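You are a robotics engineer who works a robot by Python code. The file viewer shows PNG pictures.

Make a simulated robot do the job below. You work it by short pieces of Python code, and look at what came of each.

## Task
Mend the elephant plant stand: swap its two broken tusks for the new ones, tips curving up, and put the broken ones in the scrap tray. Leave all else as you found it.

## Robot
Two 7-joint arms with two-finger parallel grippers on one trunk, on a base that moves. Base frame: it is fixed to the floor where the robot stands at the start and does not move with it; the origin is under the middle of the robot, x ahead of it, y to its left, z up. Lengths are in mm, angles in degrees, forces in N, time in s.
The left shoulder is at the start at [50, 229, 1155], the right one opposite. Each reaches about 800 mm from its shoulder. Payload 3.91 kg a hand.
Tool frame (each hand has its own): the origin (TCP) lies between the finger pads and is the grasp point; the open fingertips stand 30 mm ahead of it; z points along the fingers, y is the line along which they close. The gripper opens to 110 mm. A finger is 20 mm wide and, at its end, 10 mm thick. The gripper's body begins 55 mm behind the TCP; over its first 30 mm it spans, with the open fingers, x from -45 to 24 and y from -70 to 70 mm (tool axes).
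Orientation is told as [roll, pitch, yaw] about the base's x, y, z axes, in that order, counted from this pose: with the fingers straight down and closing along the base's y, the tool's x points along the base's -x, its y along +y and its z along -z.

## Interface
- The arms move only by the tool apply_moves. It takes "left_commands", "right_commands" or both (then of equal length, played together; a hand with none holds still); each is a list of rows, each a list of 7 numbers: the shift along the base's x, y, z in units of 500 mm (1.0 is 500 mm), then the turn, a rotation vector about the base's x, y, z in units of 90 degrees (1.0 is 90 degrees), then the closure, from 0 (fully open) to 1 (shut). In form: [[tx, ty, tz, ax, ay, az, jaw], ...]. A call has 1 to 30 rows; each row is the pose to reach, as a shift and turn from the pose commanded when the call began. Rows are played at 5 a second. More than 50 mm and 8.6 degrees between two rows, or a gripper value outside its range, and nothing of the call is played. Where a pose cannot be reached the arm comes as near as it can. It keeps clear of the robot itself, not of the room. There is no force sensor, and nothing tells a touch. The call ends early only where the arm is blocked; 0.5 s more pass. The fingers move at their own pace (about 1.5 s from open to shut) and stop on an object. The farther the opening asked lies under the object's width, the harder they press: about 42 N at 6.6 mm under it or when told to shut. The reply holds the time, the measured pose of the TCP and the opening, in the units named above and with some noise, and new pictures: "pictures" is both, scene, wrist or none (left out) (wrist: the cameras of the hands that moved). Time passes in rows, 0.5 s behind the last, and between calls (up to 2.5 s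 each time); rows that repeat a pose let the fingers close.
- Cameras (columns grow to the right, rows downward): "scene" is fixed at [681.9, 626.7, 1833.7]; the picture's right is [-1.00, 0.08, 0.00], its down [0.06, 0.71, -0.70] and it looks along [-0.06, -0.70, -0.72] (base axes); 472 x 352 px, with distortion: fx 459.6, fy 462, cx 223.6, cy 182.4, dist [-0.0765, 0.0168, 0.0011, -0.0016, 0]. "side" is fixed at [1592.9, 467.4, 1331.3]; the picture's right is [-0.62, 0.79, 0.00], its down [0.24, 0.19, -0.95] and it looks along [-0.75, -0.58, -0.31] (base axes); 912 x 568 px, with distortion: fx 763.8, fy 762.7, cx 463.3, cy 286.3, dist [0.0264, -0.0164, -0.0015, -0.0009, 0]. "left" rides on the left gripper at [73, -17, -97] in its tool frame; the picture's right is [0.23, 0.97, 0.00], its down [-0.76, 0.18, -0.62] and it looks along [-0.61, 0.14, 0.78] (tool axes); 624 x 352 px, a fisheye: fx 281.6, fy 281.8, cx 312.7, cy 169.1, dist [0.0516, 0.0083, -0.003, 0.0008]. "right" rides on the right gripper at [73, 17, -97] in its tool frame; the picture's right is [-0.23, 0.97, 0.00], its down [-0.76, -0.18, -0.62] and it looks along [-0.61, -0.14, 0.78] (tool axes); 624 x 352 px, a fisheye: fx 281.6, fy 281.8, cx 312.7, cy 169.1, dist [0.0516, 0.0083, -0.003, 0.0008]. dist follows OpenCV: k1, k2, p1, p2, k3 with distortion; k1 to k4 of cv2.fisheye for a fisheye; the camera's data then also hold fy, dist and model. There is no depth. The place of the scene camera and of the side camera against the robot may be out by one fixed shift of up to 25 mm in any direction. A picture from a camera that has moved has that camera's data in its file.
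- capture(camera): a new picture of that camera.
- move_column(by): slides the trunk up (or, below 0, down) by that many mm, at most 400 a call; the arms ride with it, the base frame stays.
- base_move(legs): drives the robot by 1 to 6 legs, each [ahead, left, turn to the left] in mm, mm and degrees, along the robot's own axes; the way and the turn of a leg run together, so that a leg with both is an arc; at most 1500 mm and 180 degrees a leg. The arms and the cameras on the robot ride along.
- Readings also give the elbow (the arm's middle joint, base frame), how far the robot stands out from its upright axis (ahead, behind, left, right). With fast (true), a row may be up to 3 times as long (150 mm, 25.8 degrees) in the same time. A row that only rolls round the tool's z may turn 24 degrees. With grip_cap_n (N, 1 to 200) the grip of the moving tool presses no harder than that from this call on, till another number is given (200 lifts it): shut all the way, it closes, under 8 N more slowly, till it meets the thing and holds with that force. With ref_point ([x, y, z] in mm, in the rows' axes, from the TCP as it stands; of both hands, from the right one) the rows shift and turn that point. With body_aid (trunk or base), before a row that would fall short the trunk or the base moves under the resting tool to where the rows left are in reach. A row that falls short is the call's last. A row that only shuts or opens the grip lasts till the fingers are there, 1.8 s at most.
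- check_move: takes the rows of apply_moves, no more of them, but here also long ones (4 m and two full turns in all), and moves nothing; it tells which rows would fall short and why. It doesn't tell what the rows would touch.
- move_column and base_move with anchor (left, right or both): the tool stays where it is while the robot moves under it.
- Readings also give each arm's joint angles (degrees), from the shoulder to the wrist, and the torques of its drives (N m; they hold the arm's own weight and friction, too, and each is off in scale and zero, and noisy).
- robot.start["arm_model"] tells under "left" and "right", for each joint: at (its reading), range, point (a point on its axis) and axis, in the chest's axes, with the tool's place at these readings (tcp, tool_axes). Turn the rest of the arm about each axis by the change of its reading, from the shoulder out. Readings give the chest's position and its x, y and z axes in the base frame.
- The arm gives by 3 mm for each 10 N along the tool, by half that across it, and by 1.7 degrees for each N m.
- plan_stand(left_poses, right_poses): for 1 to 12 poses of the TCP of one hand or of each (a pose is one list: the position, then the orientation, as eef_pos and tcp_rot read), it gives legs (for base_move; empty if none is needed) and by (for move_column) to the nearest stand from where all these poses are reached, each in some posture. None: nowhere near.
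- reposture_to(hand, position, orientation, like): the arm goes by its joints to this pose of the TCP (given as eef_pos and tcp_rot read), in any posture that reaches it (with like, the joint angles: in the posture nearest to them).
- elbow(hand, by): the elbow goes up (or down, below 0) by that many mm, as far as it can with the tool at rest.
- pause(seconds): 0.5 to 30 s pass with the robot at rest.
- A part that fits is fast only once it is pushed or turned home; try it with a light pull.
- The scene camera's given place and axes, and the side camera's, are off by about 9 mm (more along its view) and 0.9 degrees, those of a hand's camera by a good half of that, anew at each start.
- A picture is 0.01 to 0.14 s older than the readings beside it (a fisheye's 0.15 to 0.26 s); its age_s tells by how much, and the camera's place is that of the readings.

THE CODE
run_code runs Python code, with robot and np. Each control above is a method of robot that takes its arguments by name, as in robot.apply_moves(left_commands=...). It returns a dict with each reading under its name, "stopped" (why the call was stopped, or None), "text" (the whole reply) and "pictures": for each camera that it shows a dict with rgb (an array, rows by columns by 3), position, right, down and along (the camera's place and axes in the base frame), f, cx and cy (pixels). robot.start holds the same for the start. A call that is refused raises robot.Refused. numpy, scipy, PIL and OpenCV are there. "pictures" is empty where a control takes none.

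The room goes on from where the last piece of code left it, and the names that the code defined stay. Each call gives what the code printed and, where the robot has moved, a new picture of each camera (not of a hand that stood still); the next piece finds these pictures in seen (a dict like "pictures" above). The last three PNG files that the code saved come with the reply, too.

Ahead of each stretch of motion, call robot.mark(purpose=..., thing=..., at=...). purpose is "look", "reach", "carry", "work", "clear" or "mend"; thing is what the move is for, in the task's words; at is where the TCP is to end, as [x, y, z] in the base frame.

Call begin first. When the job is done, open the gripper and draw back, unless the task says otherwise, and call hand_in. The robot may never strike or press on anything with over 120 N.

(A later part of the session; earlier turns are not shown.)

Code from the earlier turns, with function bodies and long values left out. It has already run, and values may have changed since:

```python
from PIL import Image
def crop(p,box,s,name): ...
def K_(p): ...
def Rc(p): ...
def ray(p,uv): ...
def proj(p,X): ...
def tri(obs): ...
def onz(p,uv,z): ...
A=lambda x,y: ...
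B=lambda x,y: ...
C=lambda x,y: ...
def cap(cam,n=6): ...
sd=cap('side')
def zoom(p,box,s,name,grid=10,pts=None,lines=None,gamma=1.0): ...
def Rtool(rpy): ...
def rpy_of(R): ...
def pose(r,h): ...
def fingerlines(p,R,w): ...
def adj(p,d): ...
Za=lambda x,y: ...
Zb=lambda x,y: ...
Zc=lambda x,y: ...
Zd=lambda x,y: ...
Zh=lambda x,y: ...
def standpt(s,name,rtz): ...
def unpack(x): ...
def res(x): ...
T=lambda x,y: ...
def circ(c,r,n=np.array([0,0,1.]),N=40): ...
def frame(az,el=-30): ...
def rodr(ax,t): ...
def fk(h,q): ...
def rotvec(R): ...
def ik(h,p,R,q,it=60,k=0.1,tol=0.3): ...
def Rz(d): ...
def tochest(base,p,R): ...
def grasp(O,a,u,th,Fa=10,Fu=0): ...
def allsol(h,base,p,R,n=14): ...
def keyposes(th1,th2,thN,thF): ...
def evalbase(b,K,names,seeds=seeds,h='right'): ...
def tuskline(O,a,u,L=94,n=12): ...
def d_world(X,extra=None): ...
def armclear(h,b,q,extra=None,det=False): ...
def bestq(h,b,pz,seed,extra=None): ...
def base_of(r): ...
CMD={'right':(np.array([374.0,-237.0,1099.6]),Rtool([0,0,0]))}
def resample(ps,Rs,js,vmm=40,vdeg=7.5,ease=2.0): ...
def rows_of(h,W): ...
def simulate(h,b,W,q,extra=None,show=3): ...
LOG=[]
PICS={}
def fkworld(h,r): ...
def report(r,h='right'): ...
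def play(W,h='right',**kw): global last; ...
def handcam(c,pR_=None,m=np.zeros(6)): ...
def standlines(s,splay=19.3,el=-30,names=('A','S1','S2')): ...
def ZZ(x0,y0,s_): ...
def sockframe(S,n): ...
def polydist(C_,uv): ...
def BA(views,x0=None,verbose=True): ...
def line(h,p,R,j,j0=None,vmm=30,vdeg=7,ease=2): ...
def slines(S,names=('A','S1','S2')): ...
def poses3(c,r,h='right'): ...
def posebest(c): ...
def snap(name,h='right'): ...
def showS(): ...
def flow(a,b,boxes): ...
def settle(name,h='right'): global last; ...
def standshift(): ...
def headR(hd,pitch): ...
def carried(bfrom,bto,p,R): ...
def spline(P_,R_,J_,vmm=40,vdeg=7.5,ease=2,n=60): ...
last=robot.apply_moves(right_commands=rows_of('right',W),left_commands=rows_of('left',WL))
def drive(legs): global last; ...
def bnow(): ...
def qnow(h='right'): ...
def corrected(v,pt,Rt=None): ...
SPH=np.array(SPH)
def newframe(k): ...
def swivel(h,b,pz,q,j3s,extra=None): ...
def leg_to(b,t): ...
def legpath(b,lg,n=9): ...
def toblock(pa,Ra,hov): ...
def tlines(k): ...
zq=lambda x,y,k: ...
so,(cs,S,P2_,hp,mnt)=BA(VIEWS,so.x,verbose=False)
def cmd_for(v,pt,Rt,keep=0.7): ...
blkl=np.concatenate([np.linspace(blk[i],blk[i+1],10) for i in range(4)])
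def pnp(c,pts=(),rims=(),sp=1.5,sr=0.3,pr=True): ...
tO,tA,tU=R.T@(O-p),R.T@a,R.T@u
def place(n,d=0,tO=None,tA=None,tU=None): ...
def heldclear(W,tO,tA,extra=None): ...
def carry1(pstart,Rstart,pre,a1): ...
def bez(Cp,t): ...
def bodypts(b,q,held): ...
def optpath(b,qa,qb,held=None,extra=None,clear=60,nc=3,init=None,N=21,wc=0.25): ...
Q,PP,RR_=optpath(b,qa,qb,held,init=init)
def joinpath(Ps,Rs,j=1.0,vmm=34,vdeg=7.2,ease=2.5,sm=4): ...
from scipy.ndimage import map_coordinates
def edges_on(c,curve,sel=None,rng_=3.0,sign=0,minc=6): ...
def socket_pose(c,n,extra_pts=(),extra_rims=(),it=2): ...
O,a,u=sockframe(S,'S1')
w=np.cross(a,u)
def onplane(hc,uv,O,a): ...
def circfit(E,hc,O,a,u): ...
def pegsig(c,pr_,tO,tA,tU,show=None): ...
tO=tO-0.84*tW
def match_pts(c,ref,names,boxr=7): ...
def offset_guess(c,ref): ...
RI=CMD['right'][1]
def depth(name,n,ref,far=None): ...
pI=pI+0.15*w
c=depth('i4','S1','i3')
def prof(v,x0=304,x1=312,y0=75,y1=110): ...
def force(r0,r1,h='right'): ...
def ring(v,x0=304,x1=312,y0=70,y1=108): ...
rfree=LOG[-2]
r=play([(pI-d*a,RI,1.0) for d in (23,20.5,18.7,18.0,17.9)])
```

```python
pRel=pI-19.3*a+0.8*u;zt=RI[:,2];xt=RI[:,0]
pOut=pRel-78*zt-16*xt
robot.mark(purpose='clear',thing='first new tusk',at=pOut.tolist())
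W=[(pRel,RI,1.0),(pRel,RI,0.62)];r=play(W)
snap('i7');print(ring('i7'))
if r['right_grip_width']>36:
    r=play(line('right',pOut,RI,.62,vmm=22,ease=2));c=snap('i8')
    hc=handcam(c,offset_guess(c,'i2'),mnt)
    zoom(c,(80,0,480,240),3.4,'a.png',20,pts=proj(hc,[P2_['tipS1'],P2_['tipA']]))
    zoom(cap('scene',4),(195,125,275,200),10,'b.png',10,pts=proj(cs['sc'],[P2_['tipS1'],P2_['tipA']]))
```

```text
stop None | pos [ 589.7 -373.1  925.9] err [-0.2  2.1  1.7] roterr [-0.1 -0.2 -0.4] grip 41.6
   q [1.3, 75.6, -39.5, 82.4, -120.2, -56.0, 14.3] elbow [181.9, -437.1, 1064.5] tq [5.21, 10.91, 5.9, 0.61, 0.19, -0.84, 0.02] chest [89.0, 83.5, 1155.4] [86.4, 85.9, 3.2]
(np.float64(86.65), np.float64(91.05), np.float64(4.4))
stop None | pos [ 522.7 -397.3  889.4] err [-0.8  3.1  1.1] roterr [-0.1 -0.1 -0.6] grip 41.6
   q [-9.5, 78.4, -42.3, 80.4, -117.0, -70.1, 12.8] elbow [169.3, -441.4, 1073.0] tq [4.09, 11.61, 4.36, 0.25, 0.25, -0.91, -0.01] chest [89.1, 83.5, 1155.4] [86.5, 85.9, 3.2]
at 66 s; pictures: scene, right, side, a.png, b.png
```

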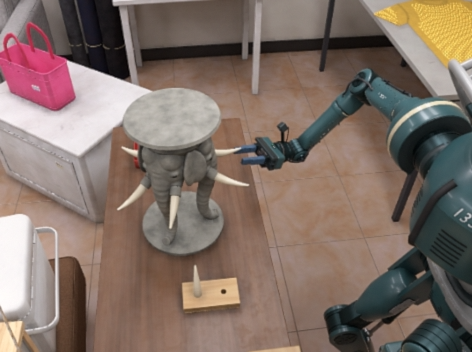

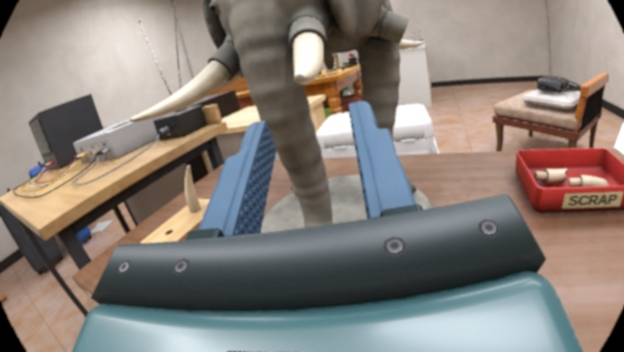

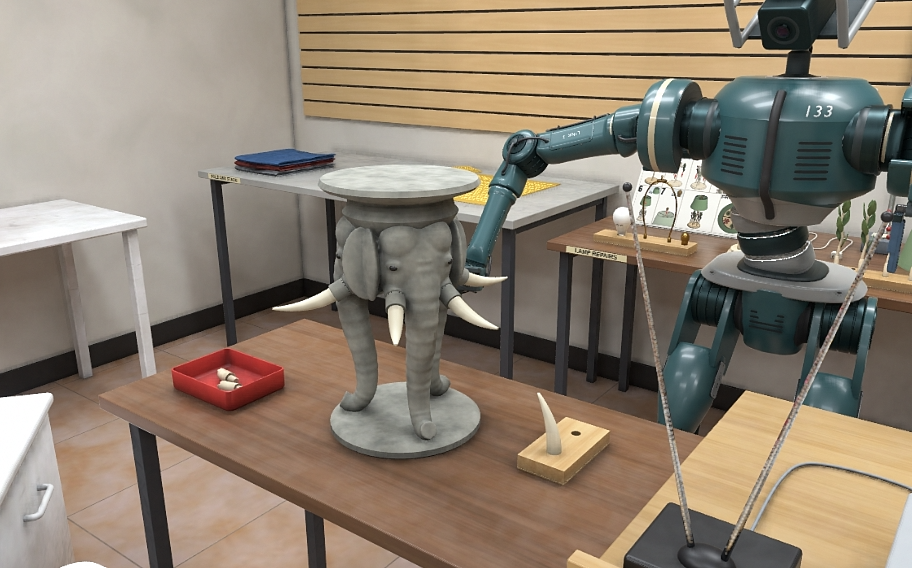

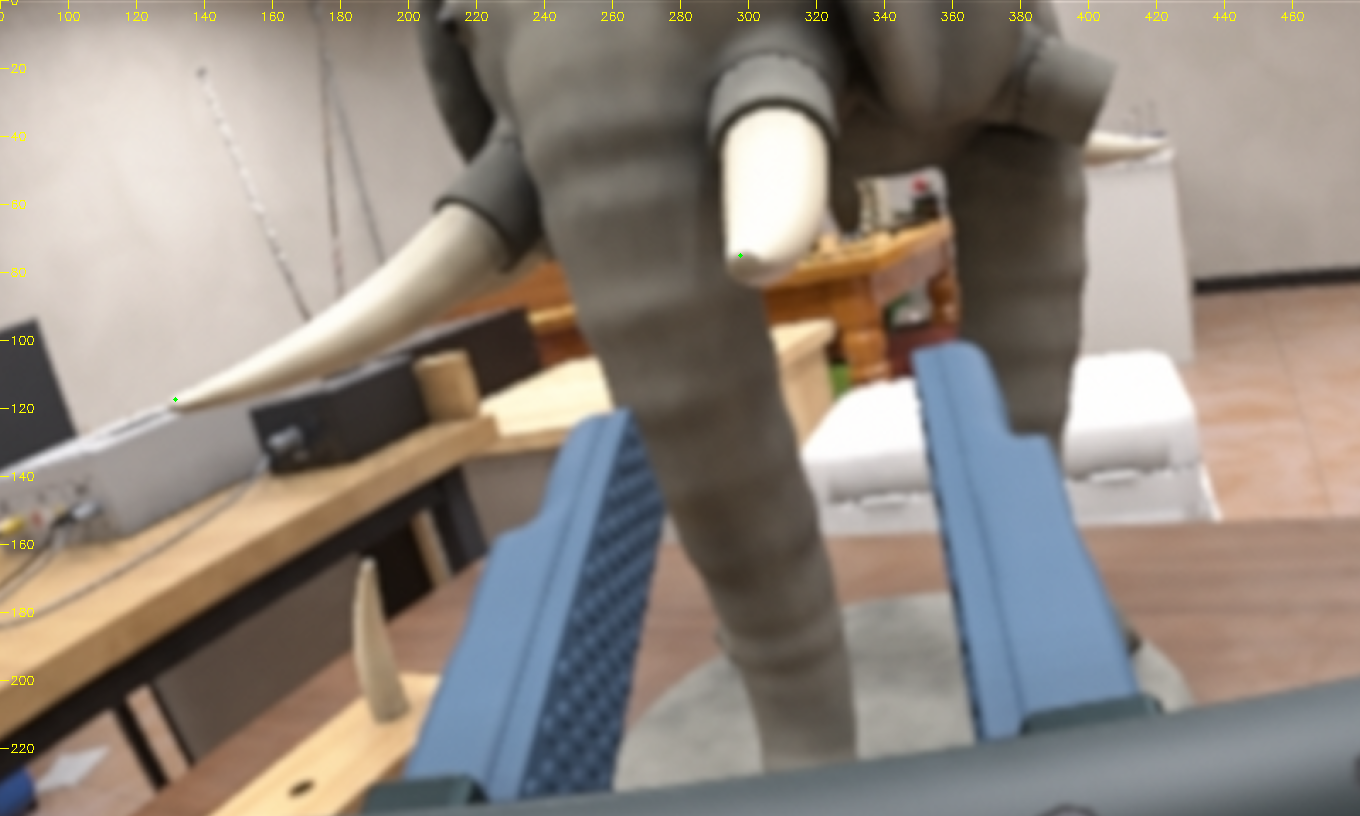

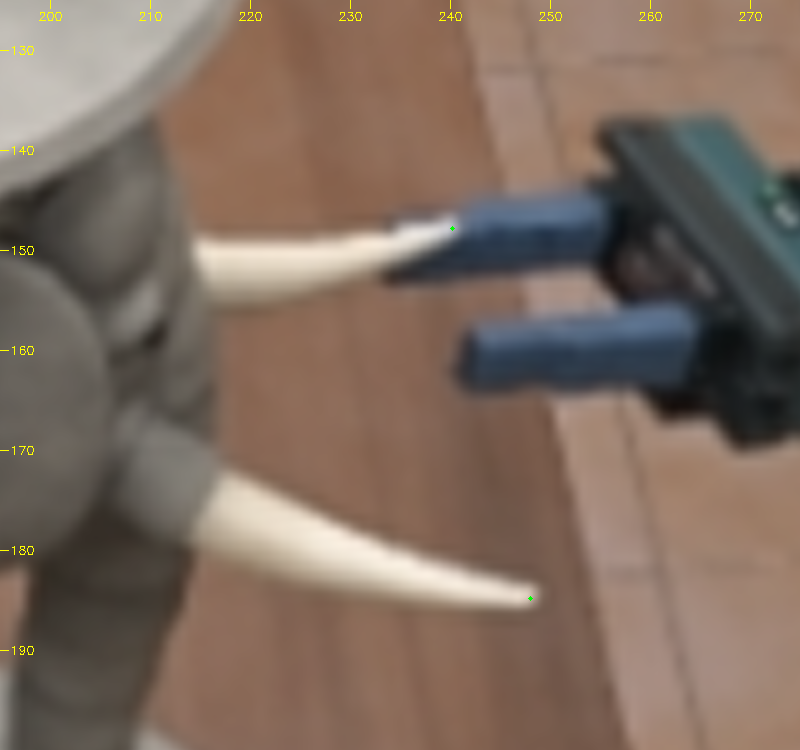

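```python
c_,r_=tuskline(*sockframe(S,'S1'));SPH=np.vstack([SPH,np.c_[c_,r_]])
b=bnow();p0,R0c=CMD['right']
gF=grasp(*newframe('F'),10,Fa=14.5,Fu=0);print('tip in tool',gF[1].T@(P2_['ntF']-gF[0]))
hovF=(gF[0]+[0,0,58],gF[1])
qa,e,_,_=ik('right',*tochest(b,p0+[-18,-3,-22],R0c),qnow(),k=0)
qb,e2,mg,_=ik('right',*tochest(b,hovF[0]+[-55,14,14],hovF[1]),[83,30,-105,70,-80,58,128],k=0);print(qa,qb,e,e2)
init=Q[[45,30,15]].copy()
Q2,PP2,RR2=optpath(b,qa,qb,None,init=init,clear=60)
W=joinpath([p0]+PP2+[hovF[0]+[-14,6,9],hovF[0]+[0,0,1.5]],[R0c]+RR2+[hovF[1]]*2,j=[.62,.64],vmm=36,vdeg=7.6);W+=[(hovF[0],hovF[1],.64)]
print(len(W));q,wr=simulate('right',b,W,qnow(),show=4);print(wr)
ft=np.c_[tuskline(*newframe('F'))[0],tuskline(*newframe('F'))[1]]
def fingclear(p,R,sph,w=40):
    X=(sph[:,:3]-p)@R;d=[]
    for sg in (1,-1):
        q_=np.maximum(np.array([-10,w/2,-55])-X*[1,sg,1],X*[1,sg,1]-[10,w/2+14,30]);d.append((np.linalg.norm(np.maximum(q_,0),axis=1)-sph[:,3]).min())
    return round(min(d))
print([fingclear(p,R,np.vstack([ft,SPH])) for p,R,j in W])
print(robot.check_move(right_commands=rows_of('right',W[:30]))['text'])
```

```text
tip in tool [ 17.6  -0.  -47.9]
[ -10.2   75.6  -43.6   76.2 -119.5  -73.4   14.3] [  85.6   29.2 -107.4   74.3  -80.9   62.9  135.3] 3.3351664511099333e-13 2.9700431844779435e-13
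[ -10.   76.  -44.   76. -119.  -73.   14.] [ 505.5 -403.4  866.3] [105.  46. 106.]
[  -3.   75.  -52.   85. -119.  -63.   27.] [ 516.8 -337.6  841.2] [69. 76. 86.]
[   5.   74.  -58.   93. -118.  -51.   38.] [ 525.5 -268.6  828.9] [60. 62. 66.]
[  13.   72.  -65.  101. -115.  -39.   50.] [ 532.2 -198.2  825.7] [83. 64. 60.]
[  23.   69.  -71.  106. -111.  -26.   62.] [ 536.2 -129.7  827.4] [96. 62. 66.]
[  34.   64.  -77.  109. -108.  -11.   74.] [538.3 -67.9 829.4] [99. 68. 78.]
[  45.   59.  -83.  108. -104.    4.   86.] [541.5 -19.6 827.4] [113.  60.  84.]
[  57.   52.  -89.  104. -100.   19.   99.] [551.6   8.4 820.8] [122.  59.  78.]
[ 68.  45. -96.  97. -95.  35. 111.] [573.8  12.2 815.4] [116.  67.  75.]
[  78.   37. -102.   87.  -89.   50.  123.] [606.5  -4.9 820.6] [97. 90. 83.]
[  86.   29. -107.   74.  -81.   63.  135.] [639.1 -30.1 839.9] [ 75.  54. 106.]
32
0 [ 517.2 -401.5  880.5] [  -8.   77.  -44.   78. -118.  -72.   14.] 0.0 43 {'stand': 166, 'tusks': 91, 'table': 117, 'tray': 296, 'self': 155}
4 [ 517.  -336.   840.9] [  -2.   76.  -53.   85. -119.  -63.   27.] 0.0 45 {'stand': 133, 'tusks': 97, 'table': 85, 'tray': 313, 'self': 154}
8 [ 528.7 -238.2  826.7] [   7.   73.  -60.   97. -117.  -46.   44.] 0.0 47 {'stand': 100, 'tusks': 72, 'table': 62, 'tray': 357, 'self': 152}
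12 [ 536.  -134.   827.3] [  19.   69.  -67.  106. -113.  -25.   62.] 0.0 38 {'stand': 97, 'tusks': 63, 'table': 65, 'tray': 388, 'self': 148}
16 [539.9 -35.4 828.6] [  41.   61.  -81.  109. -105.   -2.   82.] 0.0 35 {'stand': 108, 'tusks': 64, 'table': 84, 'tray': 447, 'self': 141}
20 [560.   11.3 818.2] [  49.   48.  -75.  102. -102.   35.  100.] 0.0 42 {'stand': 120, 'tusks': 58, 'table': 109, 'tray': 481, 'self': 126}
24 [604.8  -3.9 820.4] [  62.   37.  -78.   88. -102.   62.  121.] 0.0 51 {'stand': 99, 'tusks': 69, 'table': 151, 'tray': 480, 'self': 115}
28 [666.9 -35.5 836.4] [ 71.  27. -82.  65. -97.  76. 129.] 0.0 39 {'stand': 62, 'tusks': 32, 'table': 187, 'tray': 470, 'self': 102}
31 [694.1 -44.1 825.9] [ 72.  22. -83.  53. -94.  75. 122.] 0.0 40 {'stand': 49, 'tusks': 20, 'table': 176, 'tray': 453, 'self': 95}
{'stand': 49, 'tusks': 20, 'table': 60, 'tray': 296, 'self': 95}
[28, 43, 49, 62, 77, 67, 60, 60, 65, 71, 77, 84, 93, 108, 125, 128, 131, 134, 134, 131, 125, 116, 102, 87, 71, 55, 41, 29, 15, 12, 16, 15]
every row is in reach
at 66 s; pictures: scene, side
```

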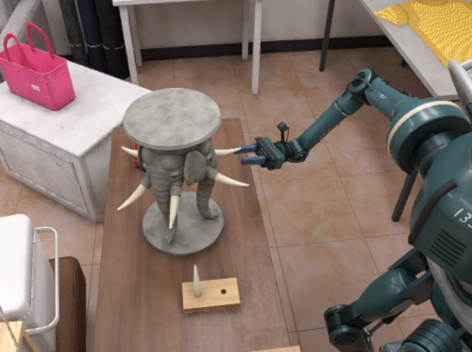

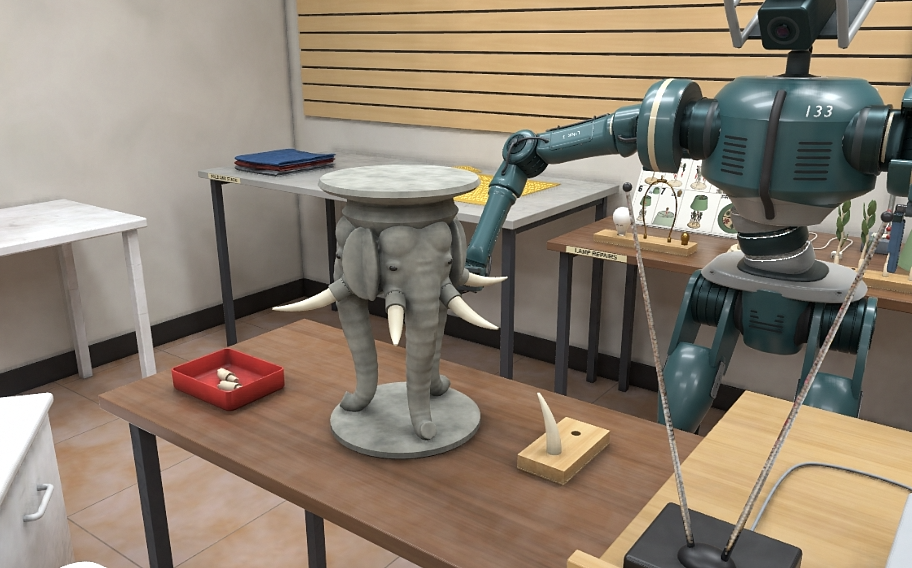

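```python
W=joinpath([p0]+PP2+[hovF[0]+[-12,16,12],hovF[0]+[0,0,2]],[R0c]+RR2+[hovF[1]]*2,j=[.62,.64],vmm=42,vdeg=8.2,ease=2.2,sm=3);W+=[(hovF[0],hovF[1],.64)]
print(len(W),[fingclear(p,R,np.vstack([ft,SPH])) for p,R,j in W])
q,wr=simulate('right',b,W,qnow(),show=0);print(wr)
t=robot.check_move(right_commands=rows_of('right',W[:30]))['text'];print(t)
if 'every row' in t:
    robot.mark(purpose='reach',thing='second new tusk',at=gF[0].tolist())
    r=play(W);c=snap('f1');hc=handcam(c,posebest(c),mnt)
    zoom(c,(160,0,520,200),4,'a.png',20,lines=[proj(hc,l) for l in tlines('F')+[blkl,circ(P2_['nbN'],7.6)]])
    zoom(c,(160,0,520,200),4,'b.png',20,gamma=.85)
```

```text
29 [31, 44, 53, 69, 71, 61, 59, 65, 71, 78, 86, 98, 115, 127, 130, 133, 135, 132, 125, 114, 99, 82, 64, 47, 34, 22, 18, 16, 15]
{'stand': 49, 'tusks': 20, 'table': 60, 'tray': 297, 'self': 95}
every row is in reach
stop None | pos [692.7 -40.6 825.8] err [-1.4  3.5 -0.1] roterr [0.3 0.5 0.3] grip 40.5
   q [73.4, 21.9, -84.9, 52.5, -92.5, 74.6, 121.6] elbow [441.8, -223.6, 1070.8] tq [15.95, 1.14, 4.42, 1.28, 0.03, -0.07, 0.08] chest [88.9, 84.5, 1151.9] [86.5, 85.9, 3.2]
at 72 s; pictures: scene, right, side, a.png, b.png
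```

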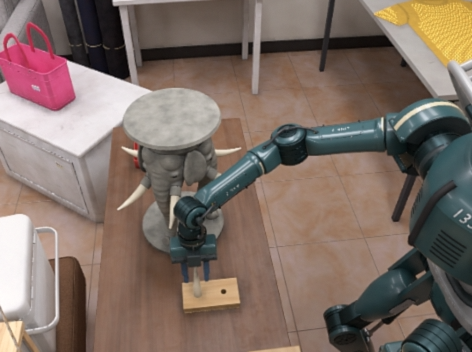

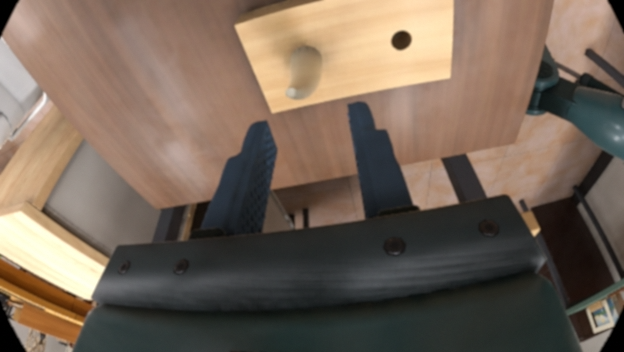

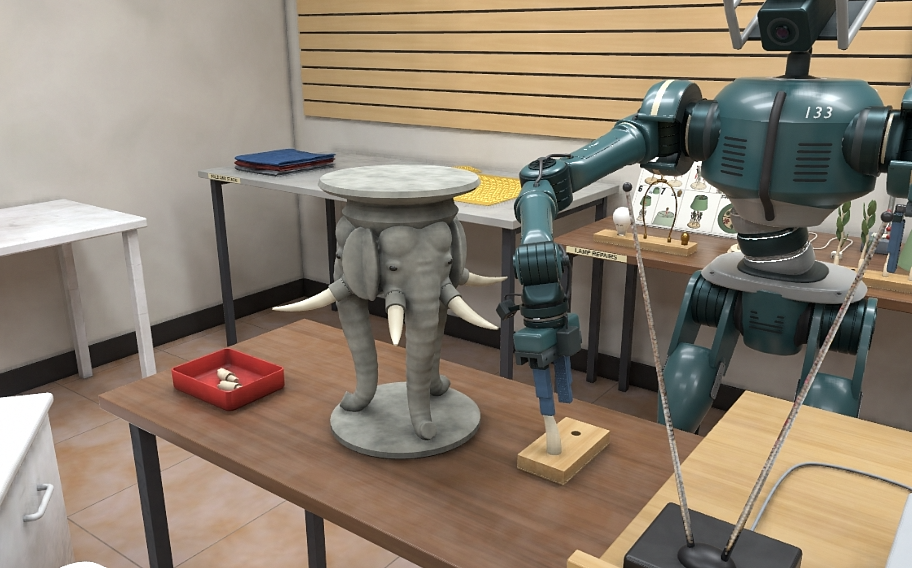

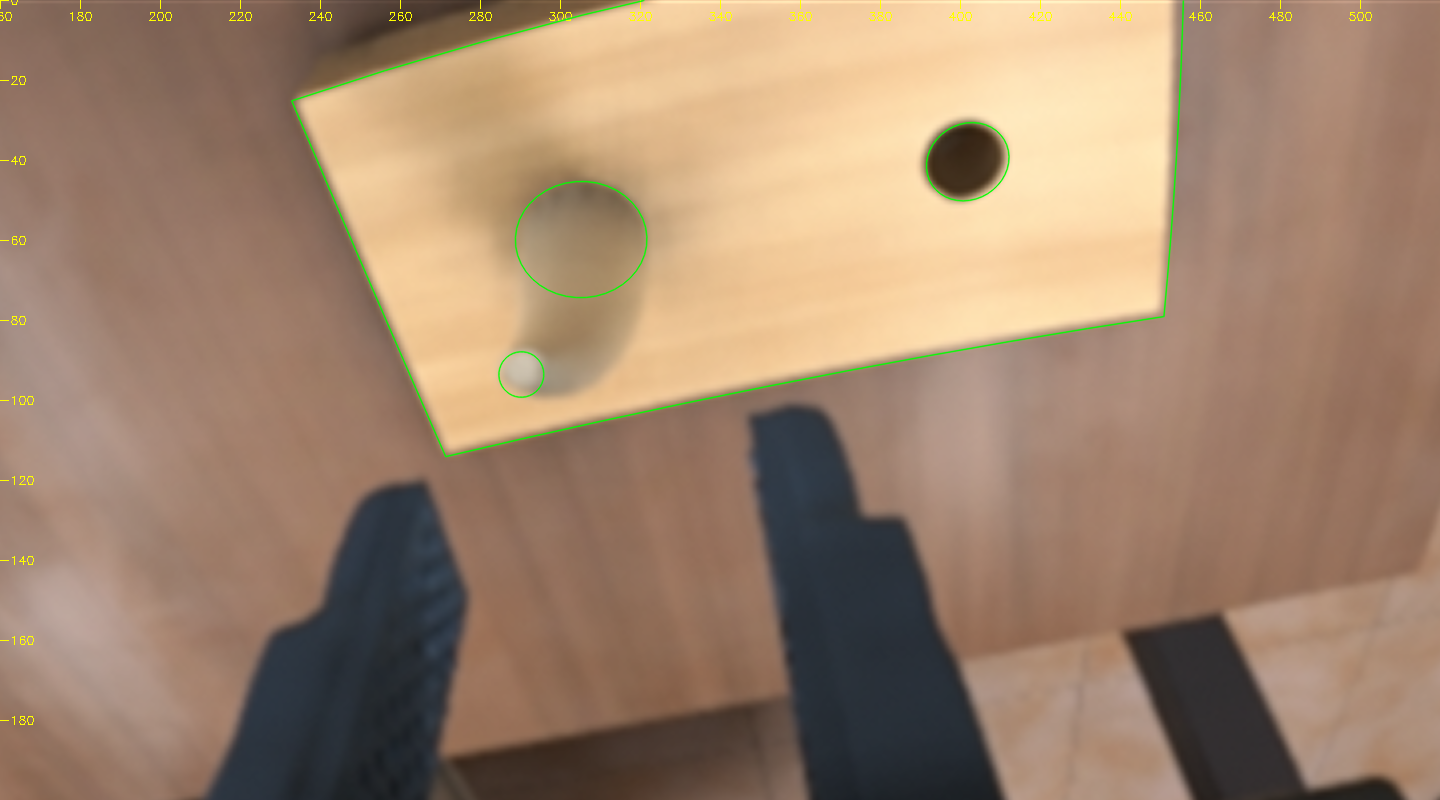

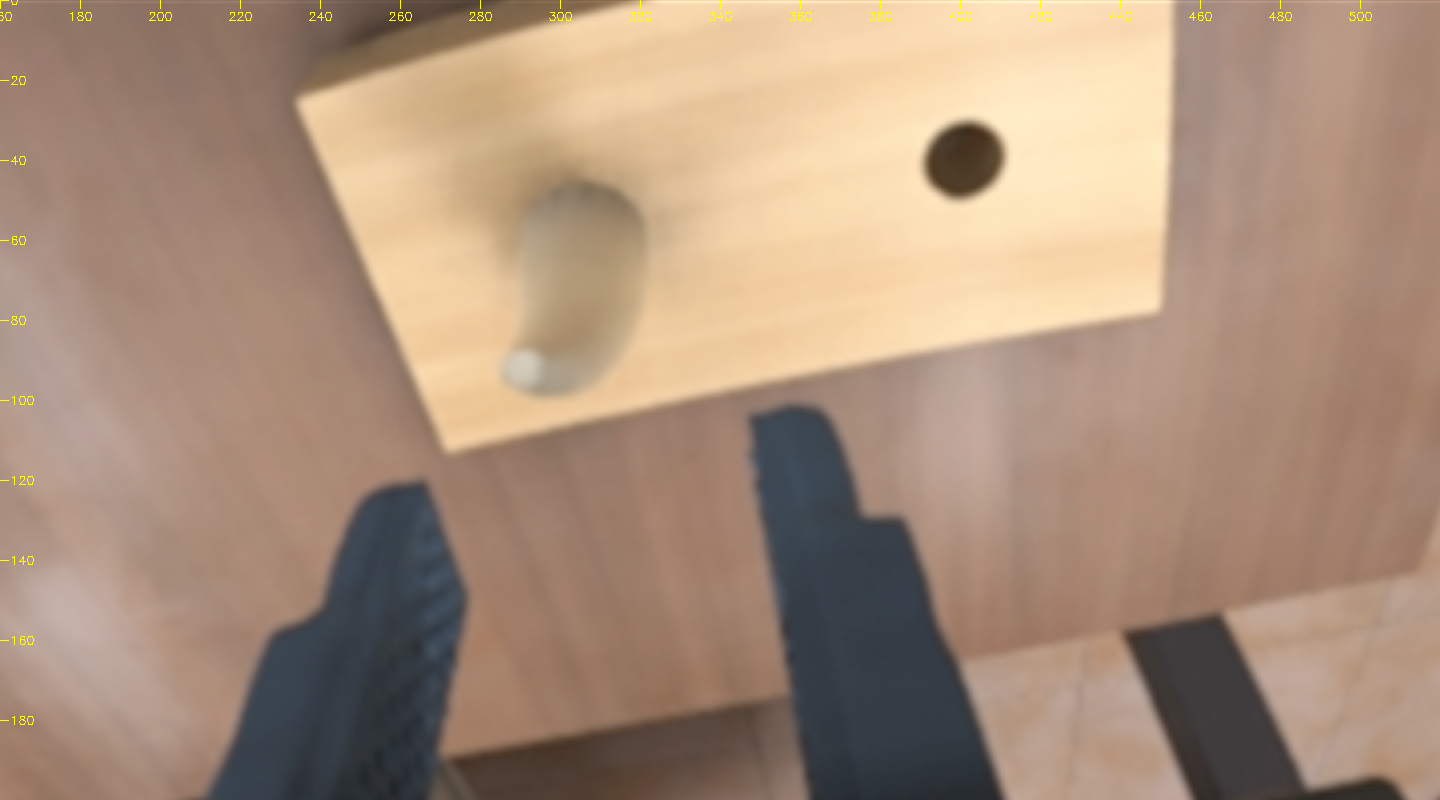

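```python
zn=ZZ(160,0,4)
hp['f1']=pnp(c,[(P2_['b1'],zn(295,98),.6),(P2_['b4'],zn(447,455),.6),(P2_['b3'],zn(1162,312),.6),(P2_['nbF'],zn(584,237),.8),(P2_['nbN'],zn(964,160),.8),(P2_['ntF'],zn(523,369),1.0)])
print('F base in tool',hp['f1'][1].T@(P2_['nbF']-hp['f1'][0]))
pF,RF=cmd_for('f1',*gF,keep=.85);print(gF[0],pF,CMD['right'][0])
W=line('right',pF,RF,.64,vmm=18,ease=2)
q=qnow();b=bnow()
for p,R,j in W:
    q,e,mg,_=ik('right',*tochest(b,p,R),q,it=12,k=0);print({k:round(v) for k,v in armclear('right',b,q).items()})
r=play(W+[(pF,RF,1.0)]);c=snap('f2');hc=handcam(c,posebest(c),mnt)
zoom(c,(160,0,520,240),4,'b.png',20,gamma=.85)
```

```text
pnp d [0.27, -0.14, 1.17, -0.01, 0.03, -0.05] res [-0.4  0.3  0.  -0.7  0.1  0.4 -0.6  0.4  0.9 -0.2  0.2 -0.2]
F base in tool [ 15.1  -1.4 102.1]
[694.1 -44.1 767.9] [694.5 -45.7 766.9] [694.1 -44.1 825.9]
{'stand': 49, 'tusks': 20, 'table': 171, 'tray': 452, 'self': 95}
{'stand': 49, 'tusks': 23, 'table': 161, 'tray': 448, 'self': 94}
{'stand': 49, 'tusks': 27, 'table': 146, 'tray': 443, 'self': 92}
{'stand': 48, 'tusks': 26, 'table': 132, 'tray': 438, 'self': 90}
{'stand': 48, 'tusks': 21, 'table': 122, 'tray': 435, 'self': 89}
{'stand': 48, 'tusks': 19, 'table': 117, 'tray': 434, 'self': 88}
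stop None | pos [692.5 -42.8 766.9] err [-2.   2.9  0. ] roterr [-0.1  0.4  0.1] grip 19.9
   q [68.4, 17.8, -85.8, 43.7, -93.7, 68.9, 117.2] elbow [438.7, -200.4, 1045.2] tq [15.72, -0.09, 4.14, 0.65, 0.13, 0.01, 0.06] chest [89.0, 84.4, 1151.9] [86.5, 85.9, 3.2]
at 74 s; pictures: scene, right, side, b.png
```

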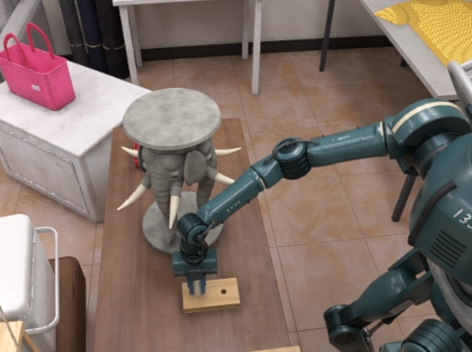

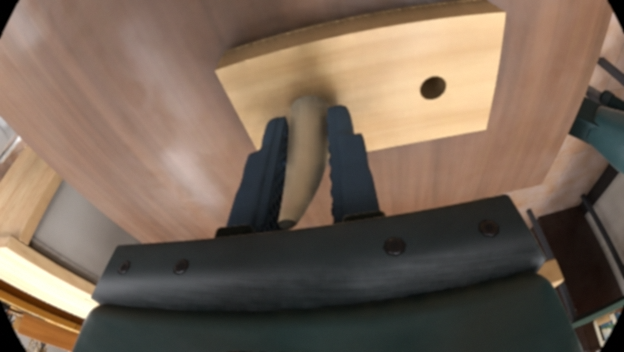

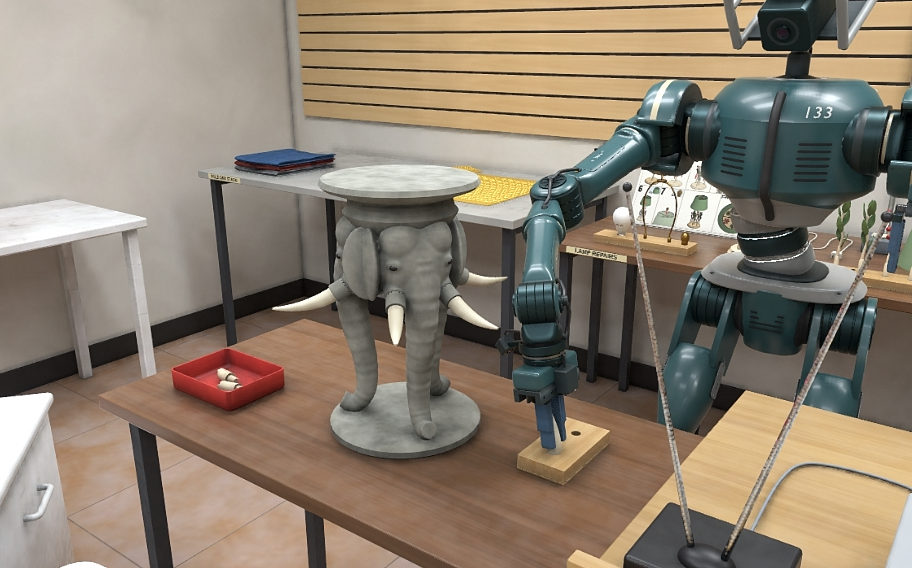

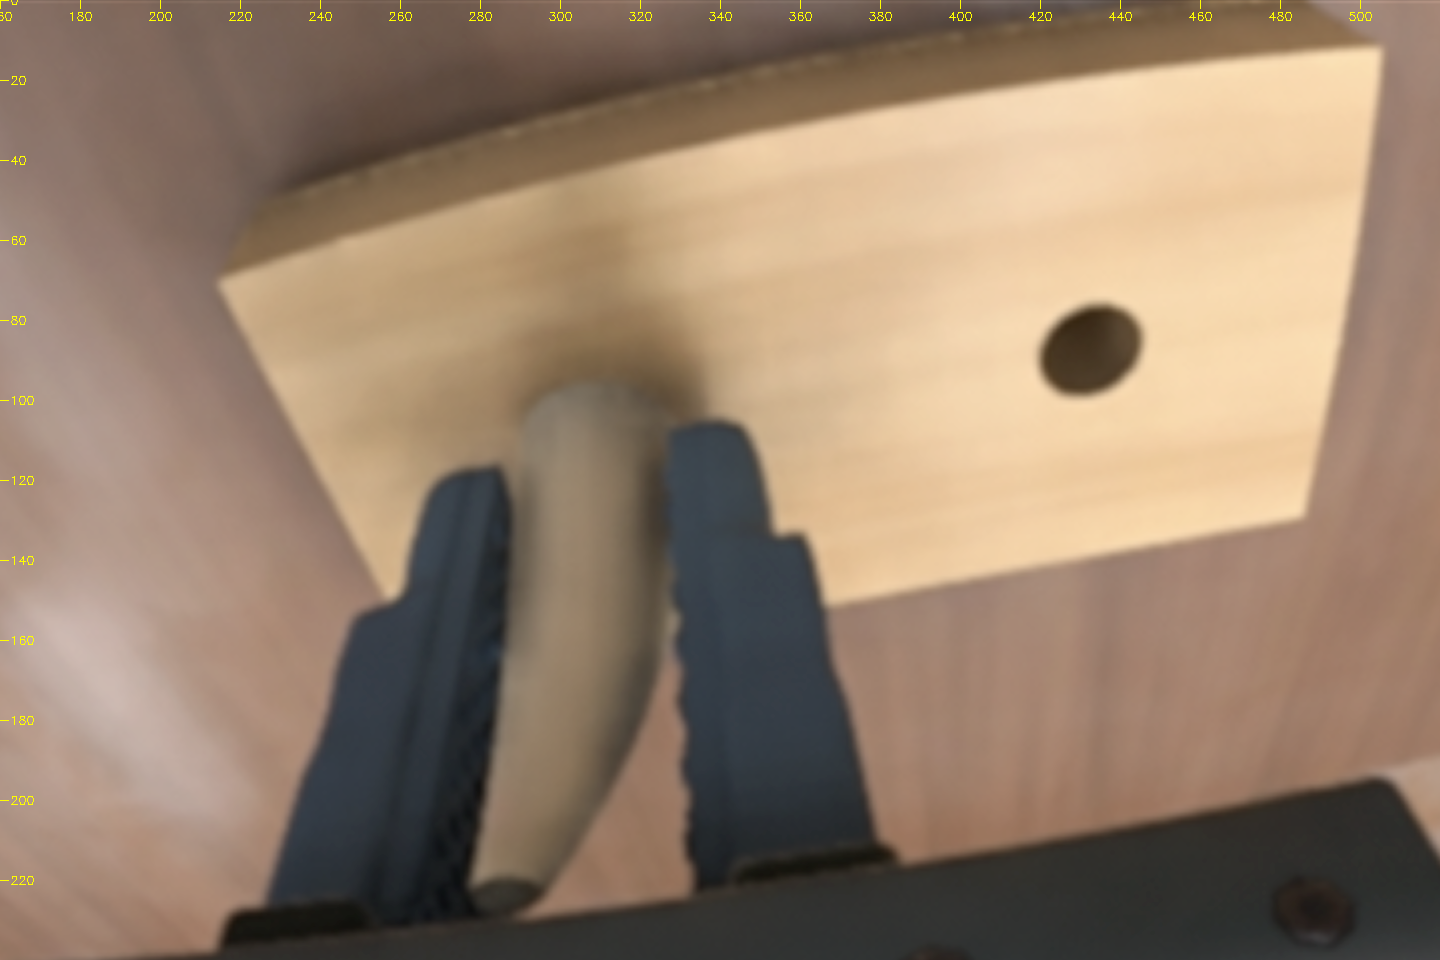

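```python
hp['f2']=pnp(c,[(P2_['b1'],zn(217,283),.6),(P2_['b2'],zn(1383,46),.6),(P2_['b3'],zn(1305,517),.6),(P2_['nbF'],zn(596,439),1.0),(P2_['nbN'],zn(1091,350),.8)])
p,R=hp['f2'];O,a,u=newframe('F');tO,tA,tU=R.T@(O-p),R.T@a,R.T@u
hc=handcam(c,hp['f2'],mnt);print('tusk in tool',tO,tA*100,tU*100,'tip pred',proj(hc,P2_['ntF']),zn(505,897))
p0,R0c=CMD['right'];b=bnow()
lift=[(p0+[0,0,d],R0c,1.0) for d in (3,8,15,24,34)]
pTr,RTr=carried((0,0,0,1154),b,np.array([330,-440,930.]),Rtool([0,0,-175]))
Wc=spline([lift[-1][0],lift[-1][0]+[-45,6,35],[545,-45,900],[448,-170,940],pTr],[R0c,R0c,Rtool([0,-6,-252]),Rtool([0,-2,-215]),RTr],[1]*5,vmm=38,vdeg=7.5,ease=2)
W=lift+Wc;q,wr=simulate('right',b,W,qnow(),show=3);print(len(W),wr)
print([fingclear(p,R,SPH,20) for p,R,j in W]);print(heldclear(W,tO,tA).T)
print(robot.check_move(right_commands=rows_of('right',W[:30]))['text'])
B2=(220,-480,20,1154);lg=leg_to(b,B2)
held=np.array([np.r_[tO-d*tA,9] for d in (17,5)])
for bb in legpath(b,lg):
    X,r_,_,_=bodypts(bb,q,held);D=d_world(X);print(np.array(bb),{k:round((v-r_).min()) for k,v in D.items()})
```

```text
pnp d [0.4, -0.49, 0.55, -0.06, -0.01, -0.1] res [ 0.2 -0.2  1.1 -0.9 -1.8  0.1  0.1  2.4 -0.5  0.3]
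tusk in tool [ 2.  -0.3 44.1] [-16.7  -0.  -98.6] [ 98.6  -0.5 -16.7] tip pred [[286.3 223.1]] (286.25, 224.25)
0 [694.5 -45.7 769.9] [ 69.  19. -86.  45. -94.  69. 118.] 0.0 42 {'stand': 48, 'tusks': 20, 'table': 120, 'tray': 434, 'self': 88}
3 [694.5 -45.7 790.9] [ 71.  21. -86.  49. -93.  70. 120.] 0.0 44 {'stand': 48, 'tusks': 28, 'table': 141, 'tray': 440, 'self': 92}
6 [666.1 -40.8 823.7] [ 73.  28. -87.  65. -94.  72. 129.] 0.0 43 {'stand': 63, 'tusks': 28, 'table': 174, 'tray': 462, 'self': 104}
9 [574.1 -42.4 884.3] [ 79.  40. -89.  95. -94.  79. 136.] 0.0 36 {'stand': 94, 'tusks': 95, 'table': 236, 'tray': 509, 'self': 122}
12 [492.9 -79.5 923. ] [ 84.  52. -91. 117. -92.  84. 125.] 0.0 27 {'stand': 114, 'tusks': 101, 'table': 275, 'tray': 529, 'self': 136}
15 [ 448.2 -168.6  940. ] [ 87.  71. -91. 128. -91.  87.  95.] 0.0 16 {'stand': 99, 'tusks': 101, 'table': 293, 'tray': 500, 'self': 152}
18 [ 443.9 -249.8  938.5] [ 85.  84. -89. 125. -92.  87.  58.] 0.0 19 {'stand': 74, 'tusks': 94, 'table': 292, 'tray': 459, 'self': 158}
21 [ 442.5 -327.   929.8] [ 80.  93. -86. 118. -93.  84.  23.] 0.0 26 {'stand': 70, 'tusks': 92, 'table': 284, 'tray': 420, 'self': 160}
22 [ 442.5 -337.   927.9] [ 78.  94. -85. 117. -93.  83.  18.] 0.0 27 {'stand': 71, 'tusks': 90, 'table': 282, 'tray': 413, 'self': 160}
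23 {'stand': 48, 'tusks': 20, 'table': 120, 'tray': 413, 'self': 88}
[111, 107, 101, 93, 85, 83, 86, 101, 125, 154, 169, 161, 145, 129, 114, 101, 88, 79, 76, 81, 94, 94, 89]
[[134 134 134 134 134 137 144 156 170 188 206 215 214 210 204 196 186 178 172 168 167 167 168]
 [177 172 166 158 149 147 146 150 164 184 188 176 157 137 119 103  91  84  85  93 108 110 105]
 [ -3   2   9  18  28  36  51  72  92 111 128 139 150 159 166 169 170 169 169 167 163 160 158]]
every row is in reach
[  89.    84.4    3.1 1151.9] {'stand': 71, 'tusks': 86, 'table': 161, 'tray': 399}
[  96.2   12.1    5.2 1151.9] {'stand': 68, 'tusks': 65, 'table': 158, 'tray': 352}
[ 106.1  -59.9    7.3 1151.9] {'stand': 80, 'tusks': 56, 'table': 158, 'tray': 306}
[ 118.6 -131.5    9.5 1151.9] {'stand': 105, 'tusks': 81, 'table': 158, 'tray': 266}
[ 133.7 -202.6   11.6 1151.9] {'stand': 140, 'tusks': 121, 'table': 158, 'tray': 233}
[ 151.4 -273.1   13.7 1151.9] {'stand': 174, 'tusks': 173, 'table': 158, 'tray': 207}
[ 171.7 -342.9   15.8 1151.9] {'stand': 208, 'tusks': 220, 'table': 158, 'tray': 182}
[ 194.6 -411.9   17.9 1151.9] {'stand': 248, 'tusks': 250, 'table': 158, 'tray': 158}
[ 220.  -480.    20.  1151.9] {'stand': 290, 'tusks': 289, 'table': 158, 'tray': 140}
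at 74 s; pictures: scene, side
```

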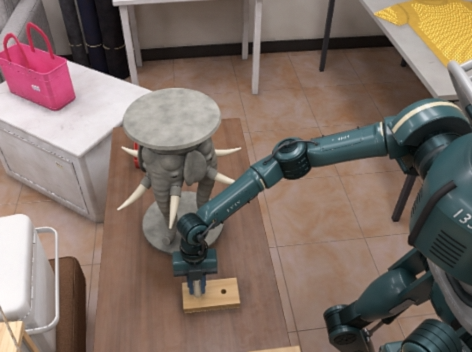

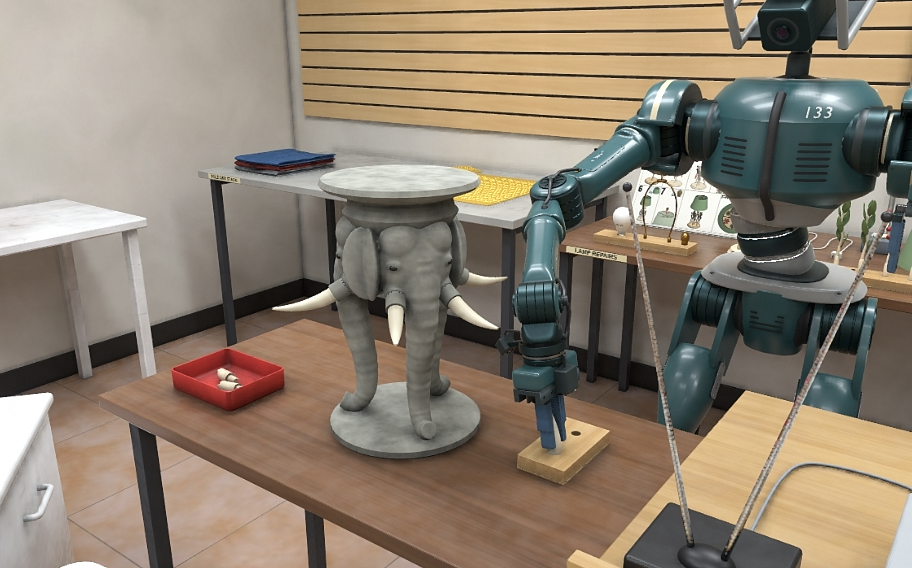

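```python
preS2=place('S2',38,tO,tA,tU)
robot.mark(purpose='carry',thing='second new tusk to the right-hand socket',at=preS2[0].tolist())
r=play(lift);c=snap('f3');sn=cap('side',3);fl=flow(sd['rgb'],sn['rgb'],[(512,458,600,490)]);print(fl)
zoom(c,(250,50,370,240),4,'a.png',10,gamma=.7);zoom(sn,(505,370,625,495),6,'b.png',10)
if fl[0] is not None and np.hypot(*fl[0])<2.5 and r['right_grip_width']>18:
    r=play(Wc)
    cl=[]
    for bb in legpath(bnow(),leg_to(bnow(),B2)):
        X,r_,_,_=bodypts(bb,qnow(),held);D=d_world(X);cl.append(round(min((D[k]-r_).min() for k in ('stand','tusks'))))
    print(cl)
    if not r['stopped'] and min(cl)>45:
        drive([leg_to(bnow(),B2)]);report(last)
```

```text
stop None | pos [695.1 -42.3 802.8] err [0.6 3.4 1.9] roterr [-0.1  0.4  0.1] grip 19.9
   q [71.4, 20.3, -85.5, 49.2, -93.4, 72.2, 120.3] elbow [439.5, -217.2, 1056.4] tq [15.95, -0.29, 4.86, 0.75, 0.26, 0.07, 0.0] chest [88.9, 84.4, 1151.9] [86.5, 85.9, 3.2]
[[0.26, 0.0]]
stop None | pos [ 440.  -333.4  928.2] err [-2.5  3.6  0.3] roterr [-0.2  0.1  0.2] grip 19.9
   q [78.6, 94.1, -86.4, 118.1, -93.2, 82.8, 19.0] elbow [167.9, -450.0, 1156.9] tq [5.12, 2.24, 5.91, 0.01, 0.03, 0.14, 0.05] chest [89.8, 83.5, 1156.5] [86.5, 85.9, 3.2]
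[72, 66, 57, 81, 119, 170, 207, 246, 287]
time_s: 85.3
left_eef_pos: [401.1, -102.2, 1028.4]
left_tcp_rot: [0.0, 0.0, 20.3]
left_grip_width: 109.8
left_joint angles: [106.6, 77.6, -92.5, 136.7, -77.5, 96.8, -120.2]
left_joint torques: [6.01, -1.55, 3.72, -2.4, -0.05, -0.12, -0.15]
left_elbow: [159.0, 72.4, 1180.4]
right_eef_pos: [676.5, -765.9, 930.0]
right_tcp_rot: [0.3, 0.0, -154.5]
right_grip_width: 19.9
right_joint angles: [78.6, 94.0, -86.4, 118.2, -93.2, 82.9, 19.2]
right_joint torques: [4.91, 1.65, 5.92, -0.26, -0.12, 0.12, 0.04]
right_elbow: [451.5, -959.2, 1156.6]
trunk travel left (down, up): [-376.0, 127.0]
robot x, y, heading: [218.2, -470.5, 20.2]
stands out: [429.0, 295.0, 589.0, 598.0]
chest position: [216.8, -471.1, 1155.7]
chest axes: [[0.9383, 0.3458, -0.0002], [-0.3458, 0.9383, -0.0003], [0.0001, 0.0003, 1.0]]
stop None | pos [ 676.5 -765.9  930. ] err [-3.4  2.7  0.3] roterr [-0.3 -0.1  0.4] grip 19.9
   q [78.6, 94.0, -86.4, 118.2, -93.2, 82.9, 19.2] elbow [451.5, -959.2, 1156.6] tq [4.91, 1.65, 5.92, -0.26, -0.12, 0.12, 0.04] chest [216.8, -471.1, 1155.7] [218.2, -470.5, 20.2]
at 85 s; pictures: scene, right, left, side, a.png, b.png
```

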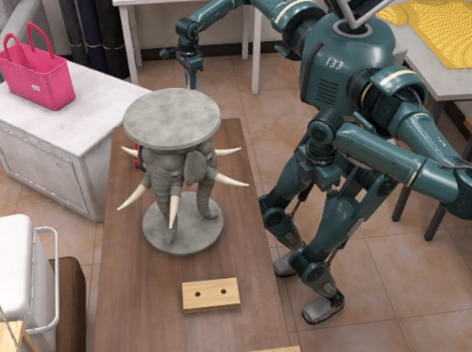

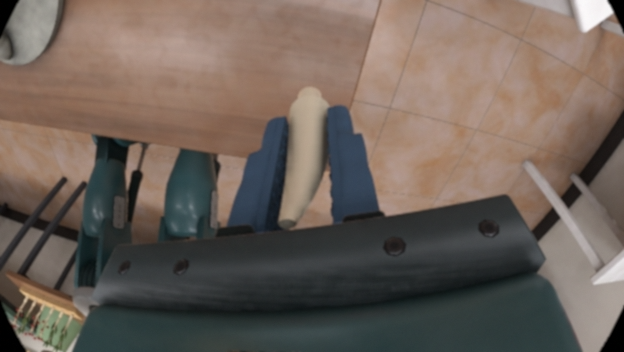

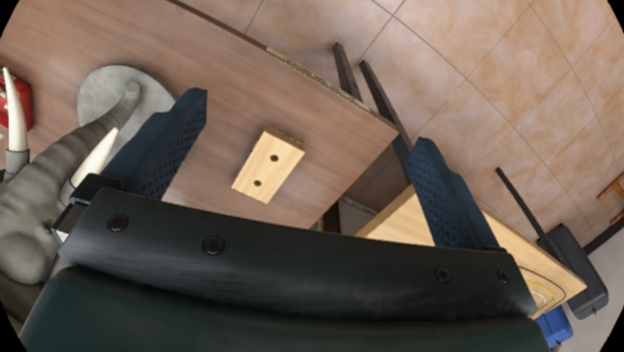

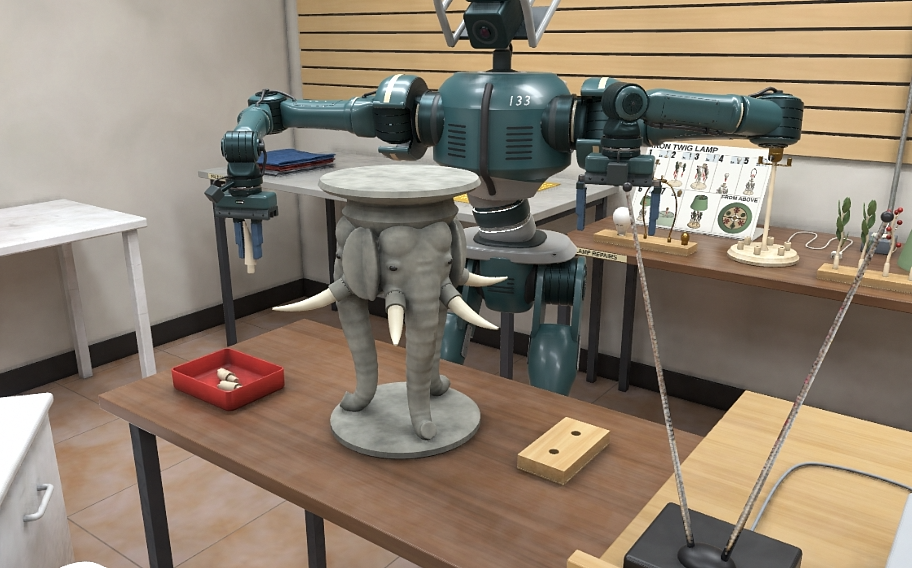

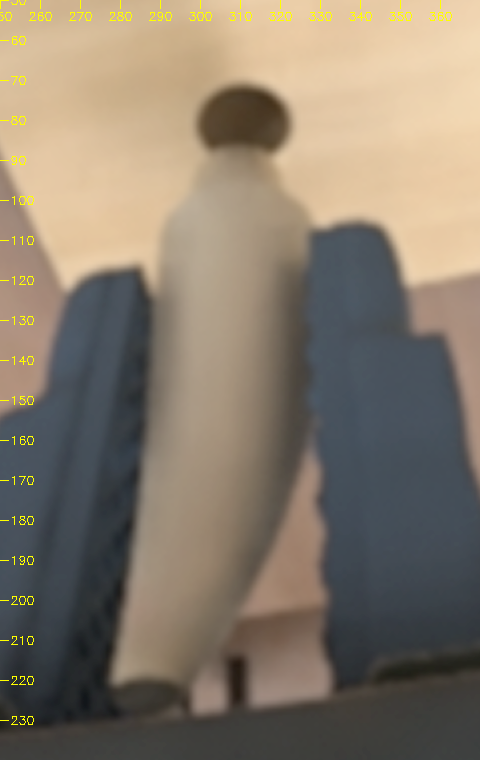

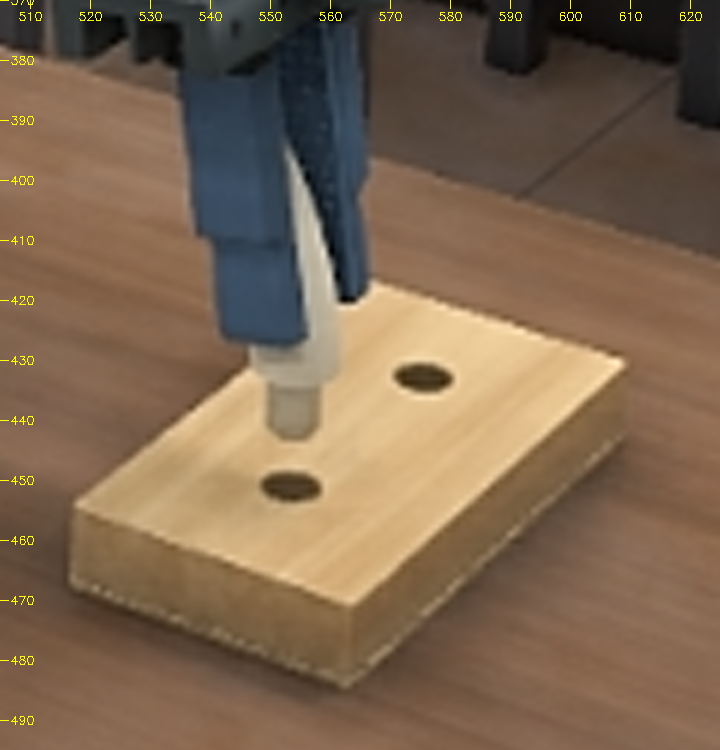

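```python
c=snap('f4');pb=posebest(c);L3=poses3(c,c['r']);pm=np.mean([l[0] for l in L3],0);print([l[0]-CMD['right'][0] for l in L3])
CMD['right']=(pm,pb[1]);c['cmd']=CMD['right'];c['pb']=CMD['right']
Image.fromarray(pegsig(c,c['pb'],tO,tA,tU)).save('a.png')
p0,R0c=CMD['right'];O,a,u=sockframe(S,'S2');w=np.cross(a,u);b=bnow()
W=spline([p0,[740,-680,880],preS2[0]+70*a+[0,0,8],preS2[0]+1.5*a],[R0c,headR(72,-55),headR(98,10),preS2[1]],[1]*4,vmm=36,vdeg=7.5,ease=2.5)+[(preS2[0],preS2[1],1.0)]
q,wr=simulate('right',b,W,qnow(),show=3);print(len(W),wr);print(heldclear(W,tO,tA).T)
t=robot.check_move(right_commands=rows_of('right',W[:30]))['text'];print(t)
if 'every row' in t and wr['tray']>35:
    r=play(W);c=snap('j1');hc=handcam(c,posebest(c),mnt)
    zoom(c,(170,0,590,140),3.4,'b.png',20,lines=[proj(hc,l) for l in slines(S,('S1','S2','D'))],pts=proj(hc,[P2_['tipS1'],P2_['tipD']]))
    zoom(c,(260,25,360,135),9,'c.png',10,gamma=.6)
```

```text
[array([-3.4,  2.7,  0.3]), array([-3.3,  2.9, -0.3]), array([-5. ,  2. , -1.1])]
peg [0.38, -0.46, 7.1] 19 shoulder [0.51, -0.51, 11.19]
0 [ 678.9 -763.3  926.8] [ 77.  94. -85. 118. -93.  81.  18.] 0.0 26 {'stand': 276, 'tusks': 274, 'table': 280, 'tray': 249, 'self': 160}
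3 [ 702.7 -739.   905.8] [ 71.  93. -84. 116. -92.  66.   2.] 0.0 28 {'stand': 269, 'tusks': 263, 'table': 250, 'tray': 222, 'self': 160}
6 [ 727.1 -706.2  886.1] [ 66.  91. -84. 111. -84.  50. -23.] 0.0 33 {'stand': 256, 'tusks': 253, 'table': 218, 'tray': 185, 'self': 160}
9 [ 743.5 -670.9  879.7] [ 60.  87. -83. 103. -61.  40. -58.] 0.0 41 {'stand': 244, 'tusks': 241, 'table': 195, 'tray': 157, 'self': 159}
12 [ 756.4 -637.1  878.6] [ 50.  79. -78.  91. -24.  45. -96.] 0.0 53 {'stand': 250, 'tusks': 239, 'table': 168, 'tray': 129, 'self': 156}
15 [ 766.  -598.3  877.9] [  41.   66.  -70.   75.   -7.   62. -115.] 0.0 53 {'stand': 234, 'tusks': 220, 'table': 142, 'tray': 103, 'self': 147}
18 [ 769.1 -543.4  878.6] [  38.   48.  -62.   57.   -3.   81. -121.] 0.0 34 {'stand': 179, 'tusks': 172, 'table': 93, 'tray': 54, 'self': 125}
21 [ 756.7 -491.   903.9] [  38.   41.  -57.   58.   -3.   82. -119.] 0.0 33 {'stand': 120, 'tusks': 119, 'table': 90, 'tray': 51, 'self': 114}
22 [ 756.4 -489.7  904.7] [  37.   41.  -56.   58.   -4.   81. -119.] 0.0 34 {'stand': 118, 'tusks': 118, 'table': 91, 'tray': 52, 'self': 114}
23 {'stand': 118, 'tusks': 118, 'table': 89, 'tray': 50, 'self': 114}
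[[338 329 314 297 280 264 248 233 218 204 192 176 162 147 132 118 102  85  66  40  24  16  14]
 [330 323 312 299 285 272 258 244 229 212 195 178 162 146 130 114  96  78  58  27   6  -4  -5]
 [154 149 143 136 130 125 122 120 121 125 131 136 143 150 157 164 165 167 169 183 192 197 198]]
every row is in reach
stop None | pos [ 756.4 -489.1  903.4] err [-0.   0.6 -1.3] roterr [0.  0.  0.2] grip 19.9
   q [47.9, 44.2, -79.2, 58.3, 13.5, 82.2, -127.8] elbow [577.3, -796.3, 998.0] tq [11.86, 3.78, 4.82, 1.15, 0.72, 0.66, 0.04] chest [216.7, -471.6, 1155.2] [218.2, -470.6, 20.2]
at 90 s; pictures: scene, right, side, a.png, b.png, c.png
```

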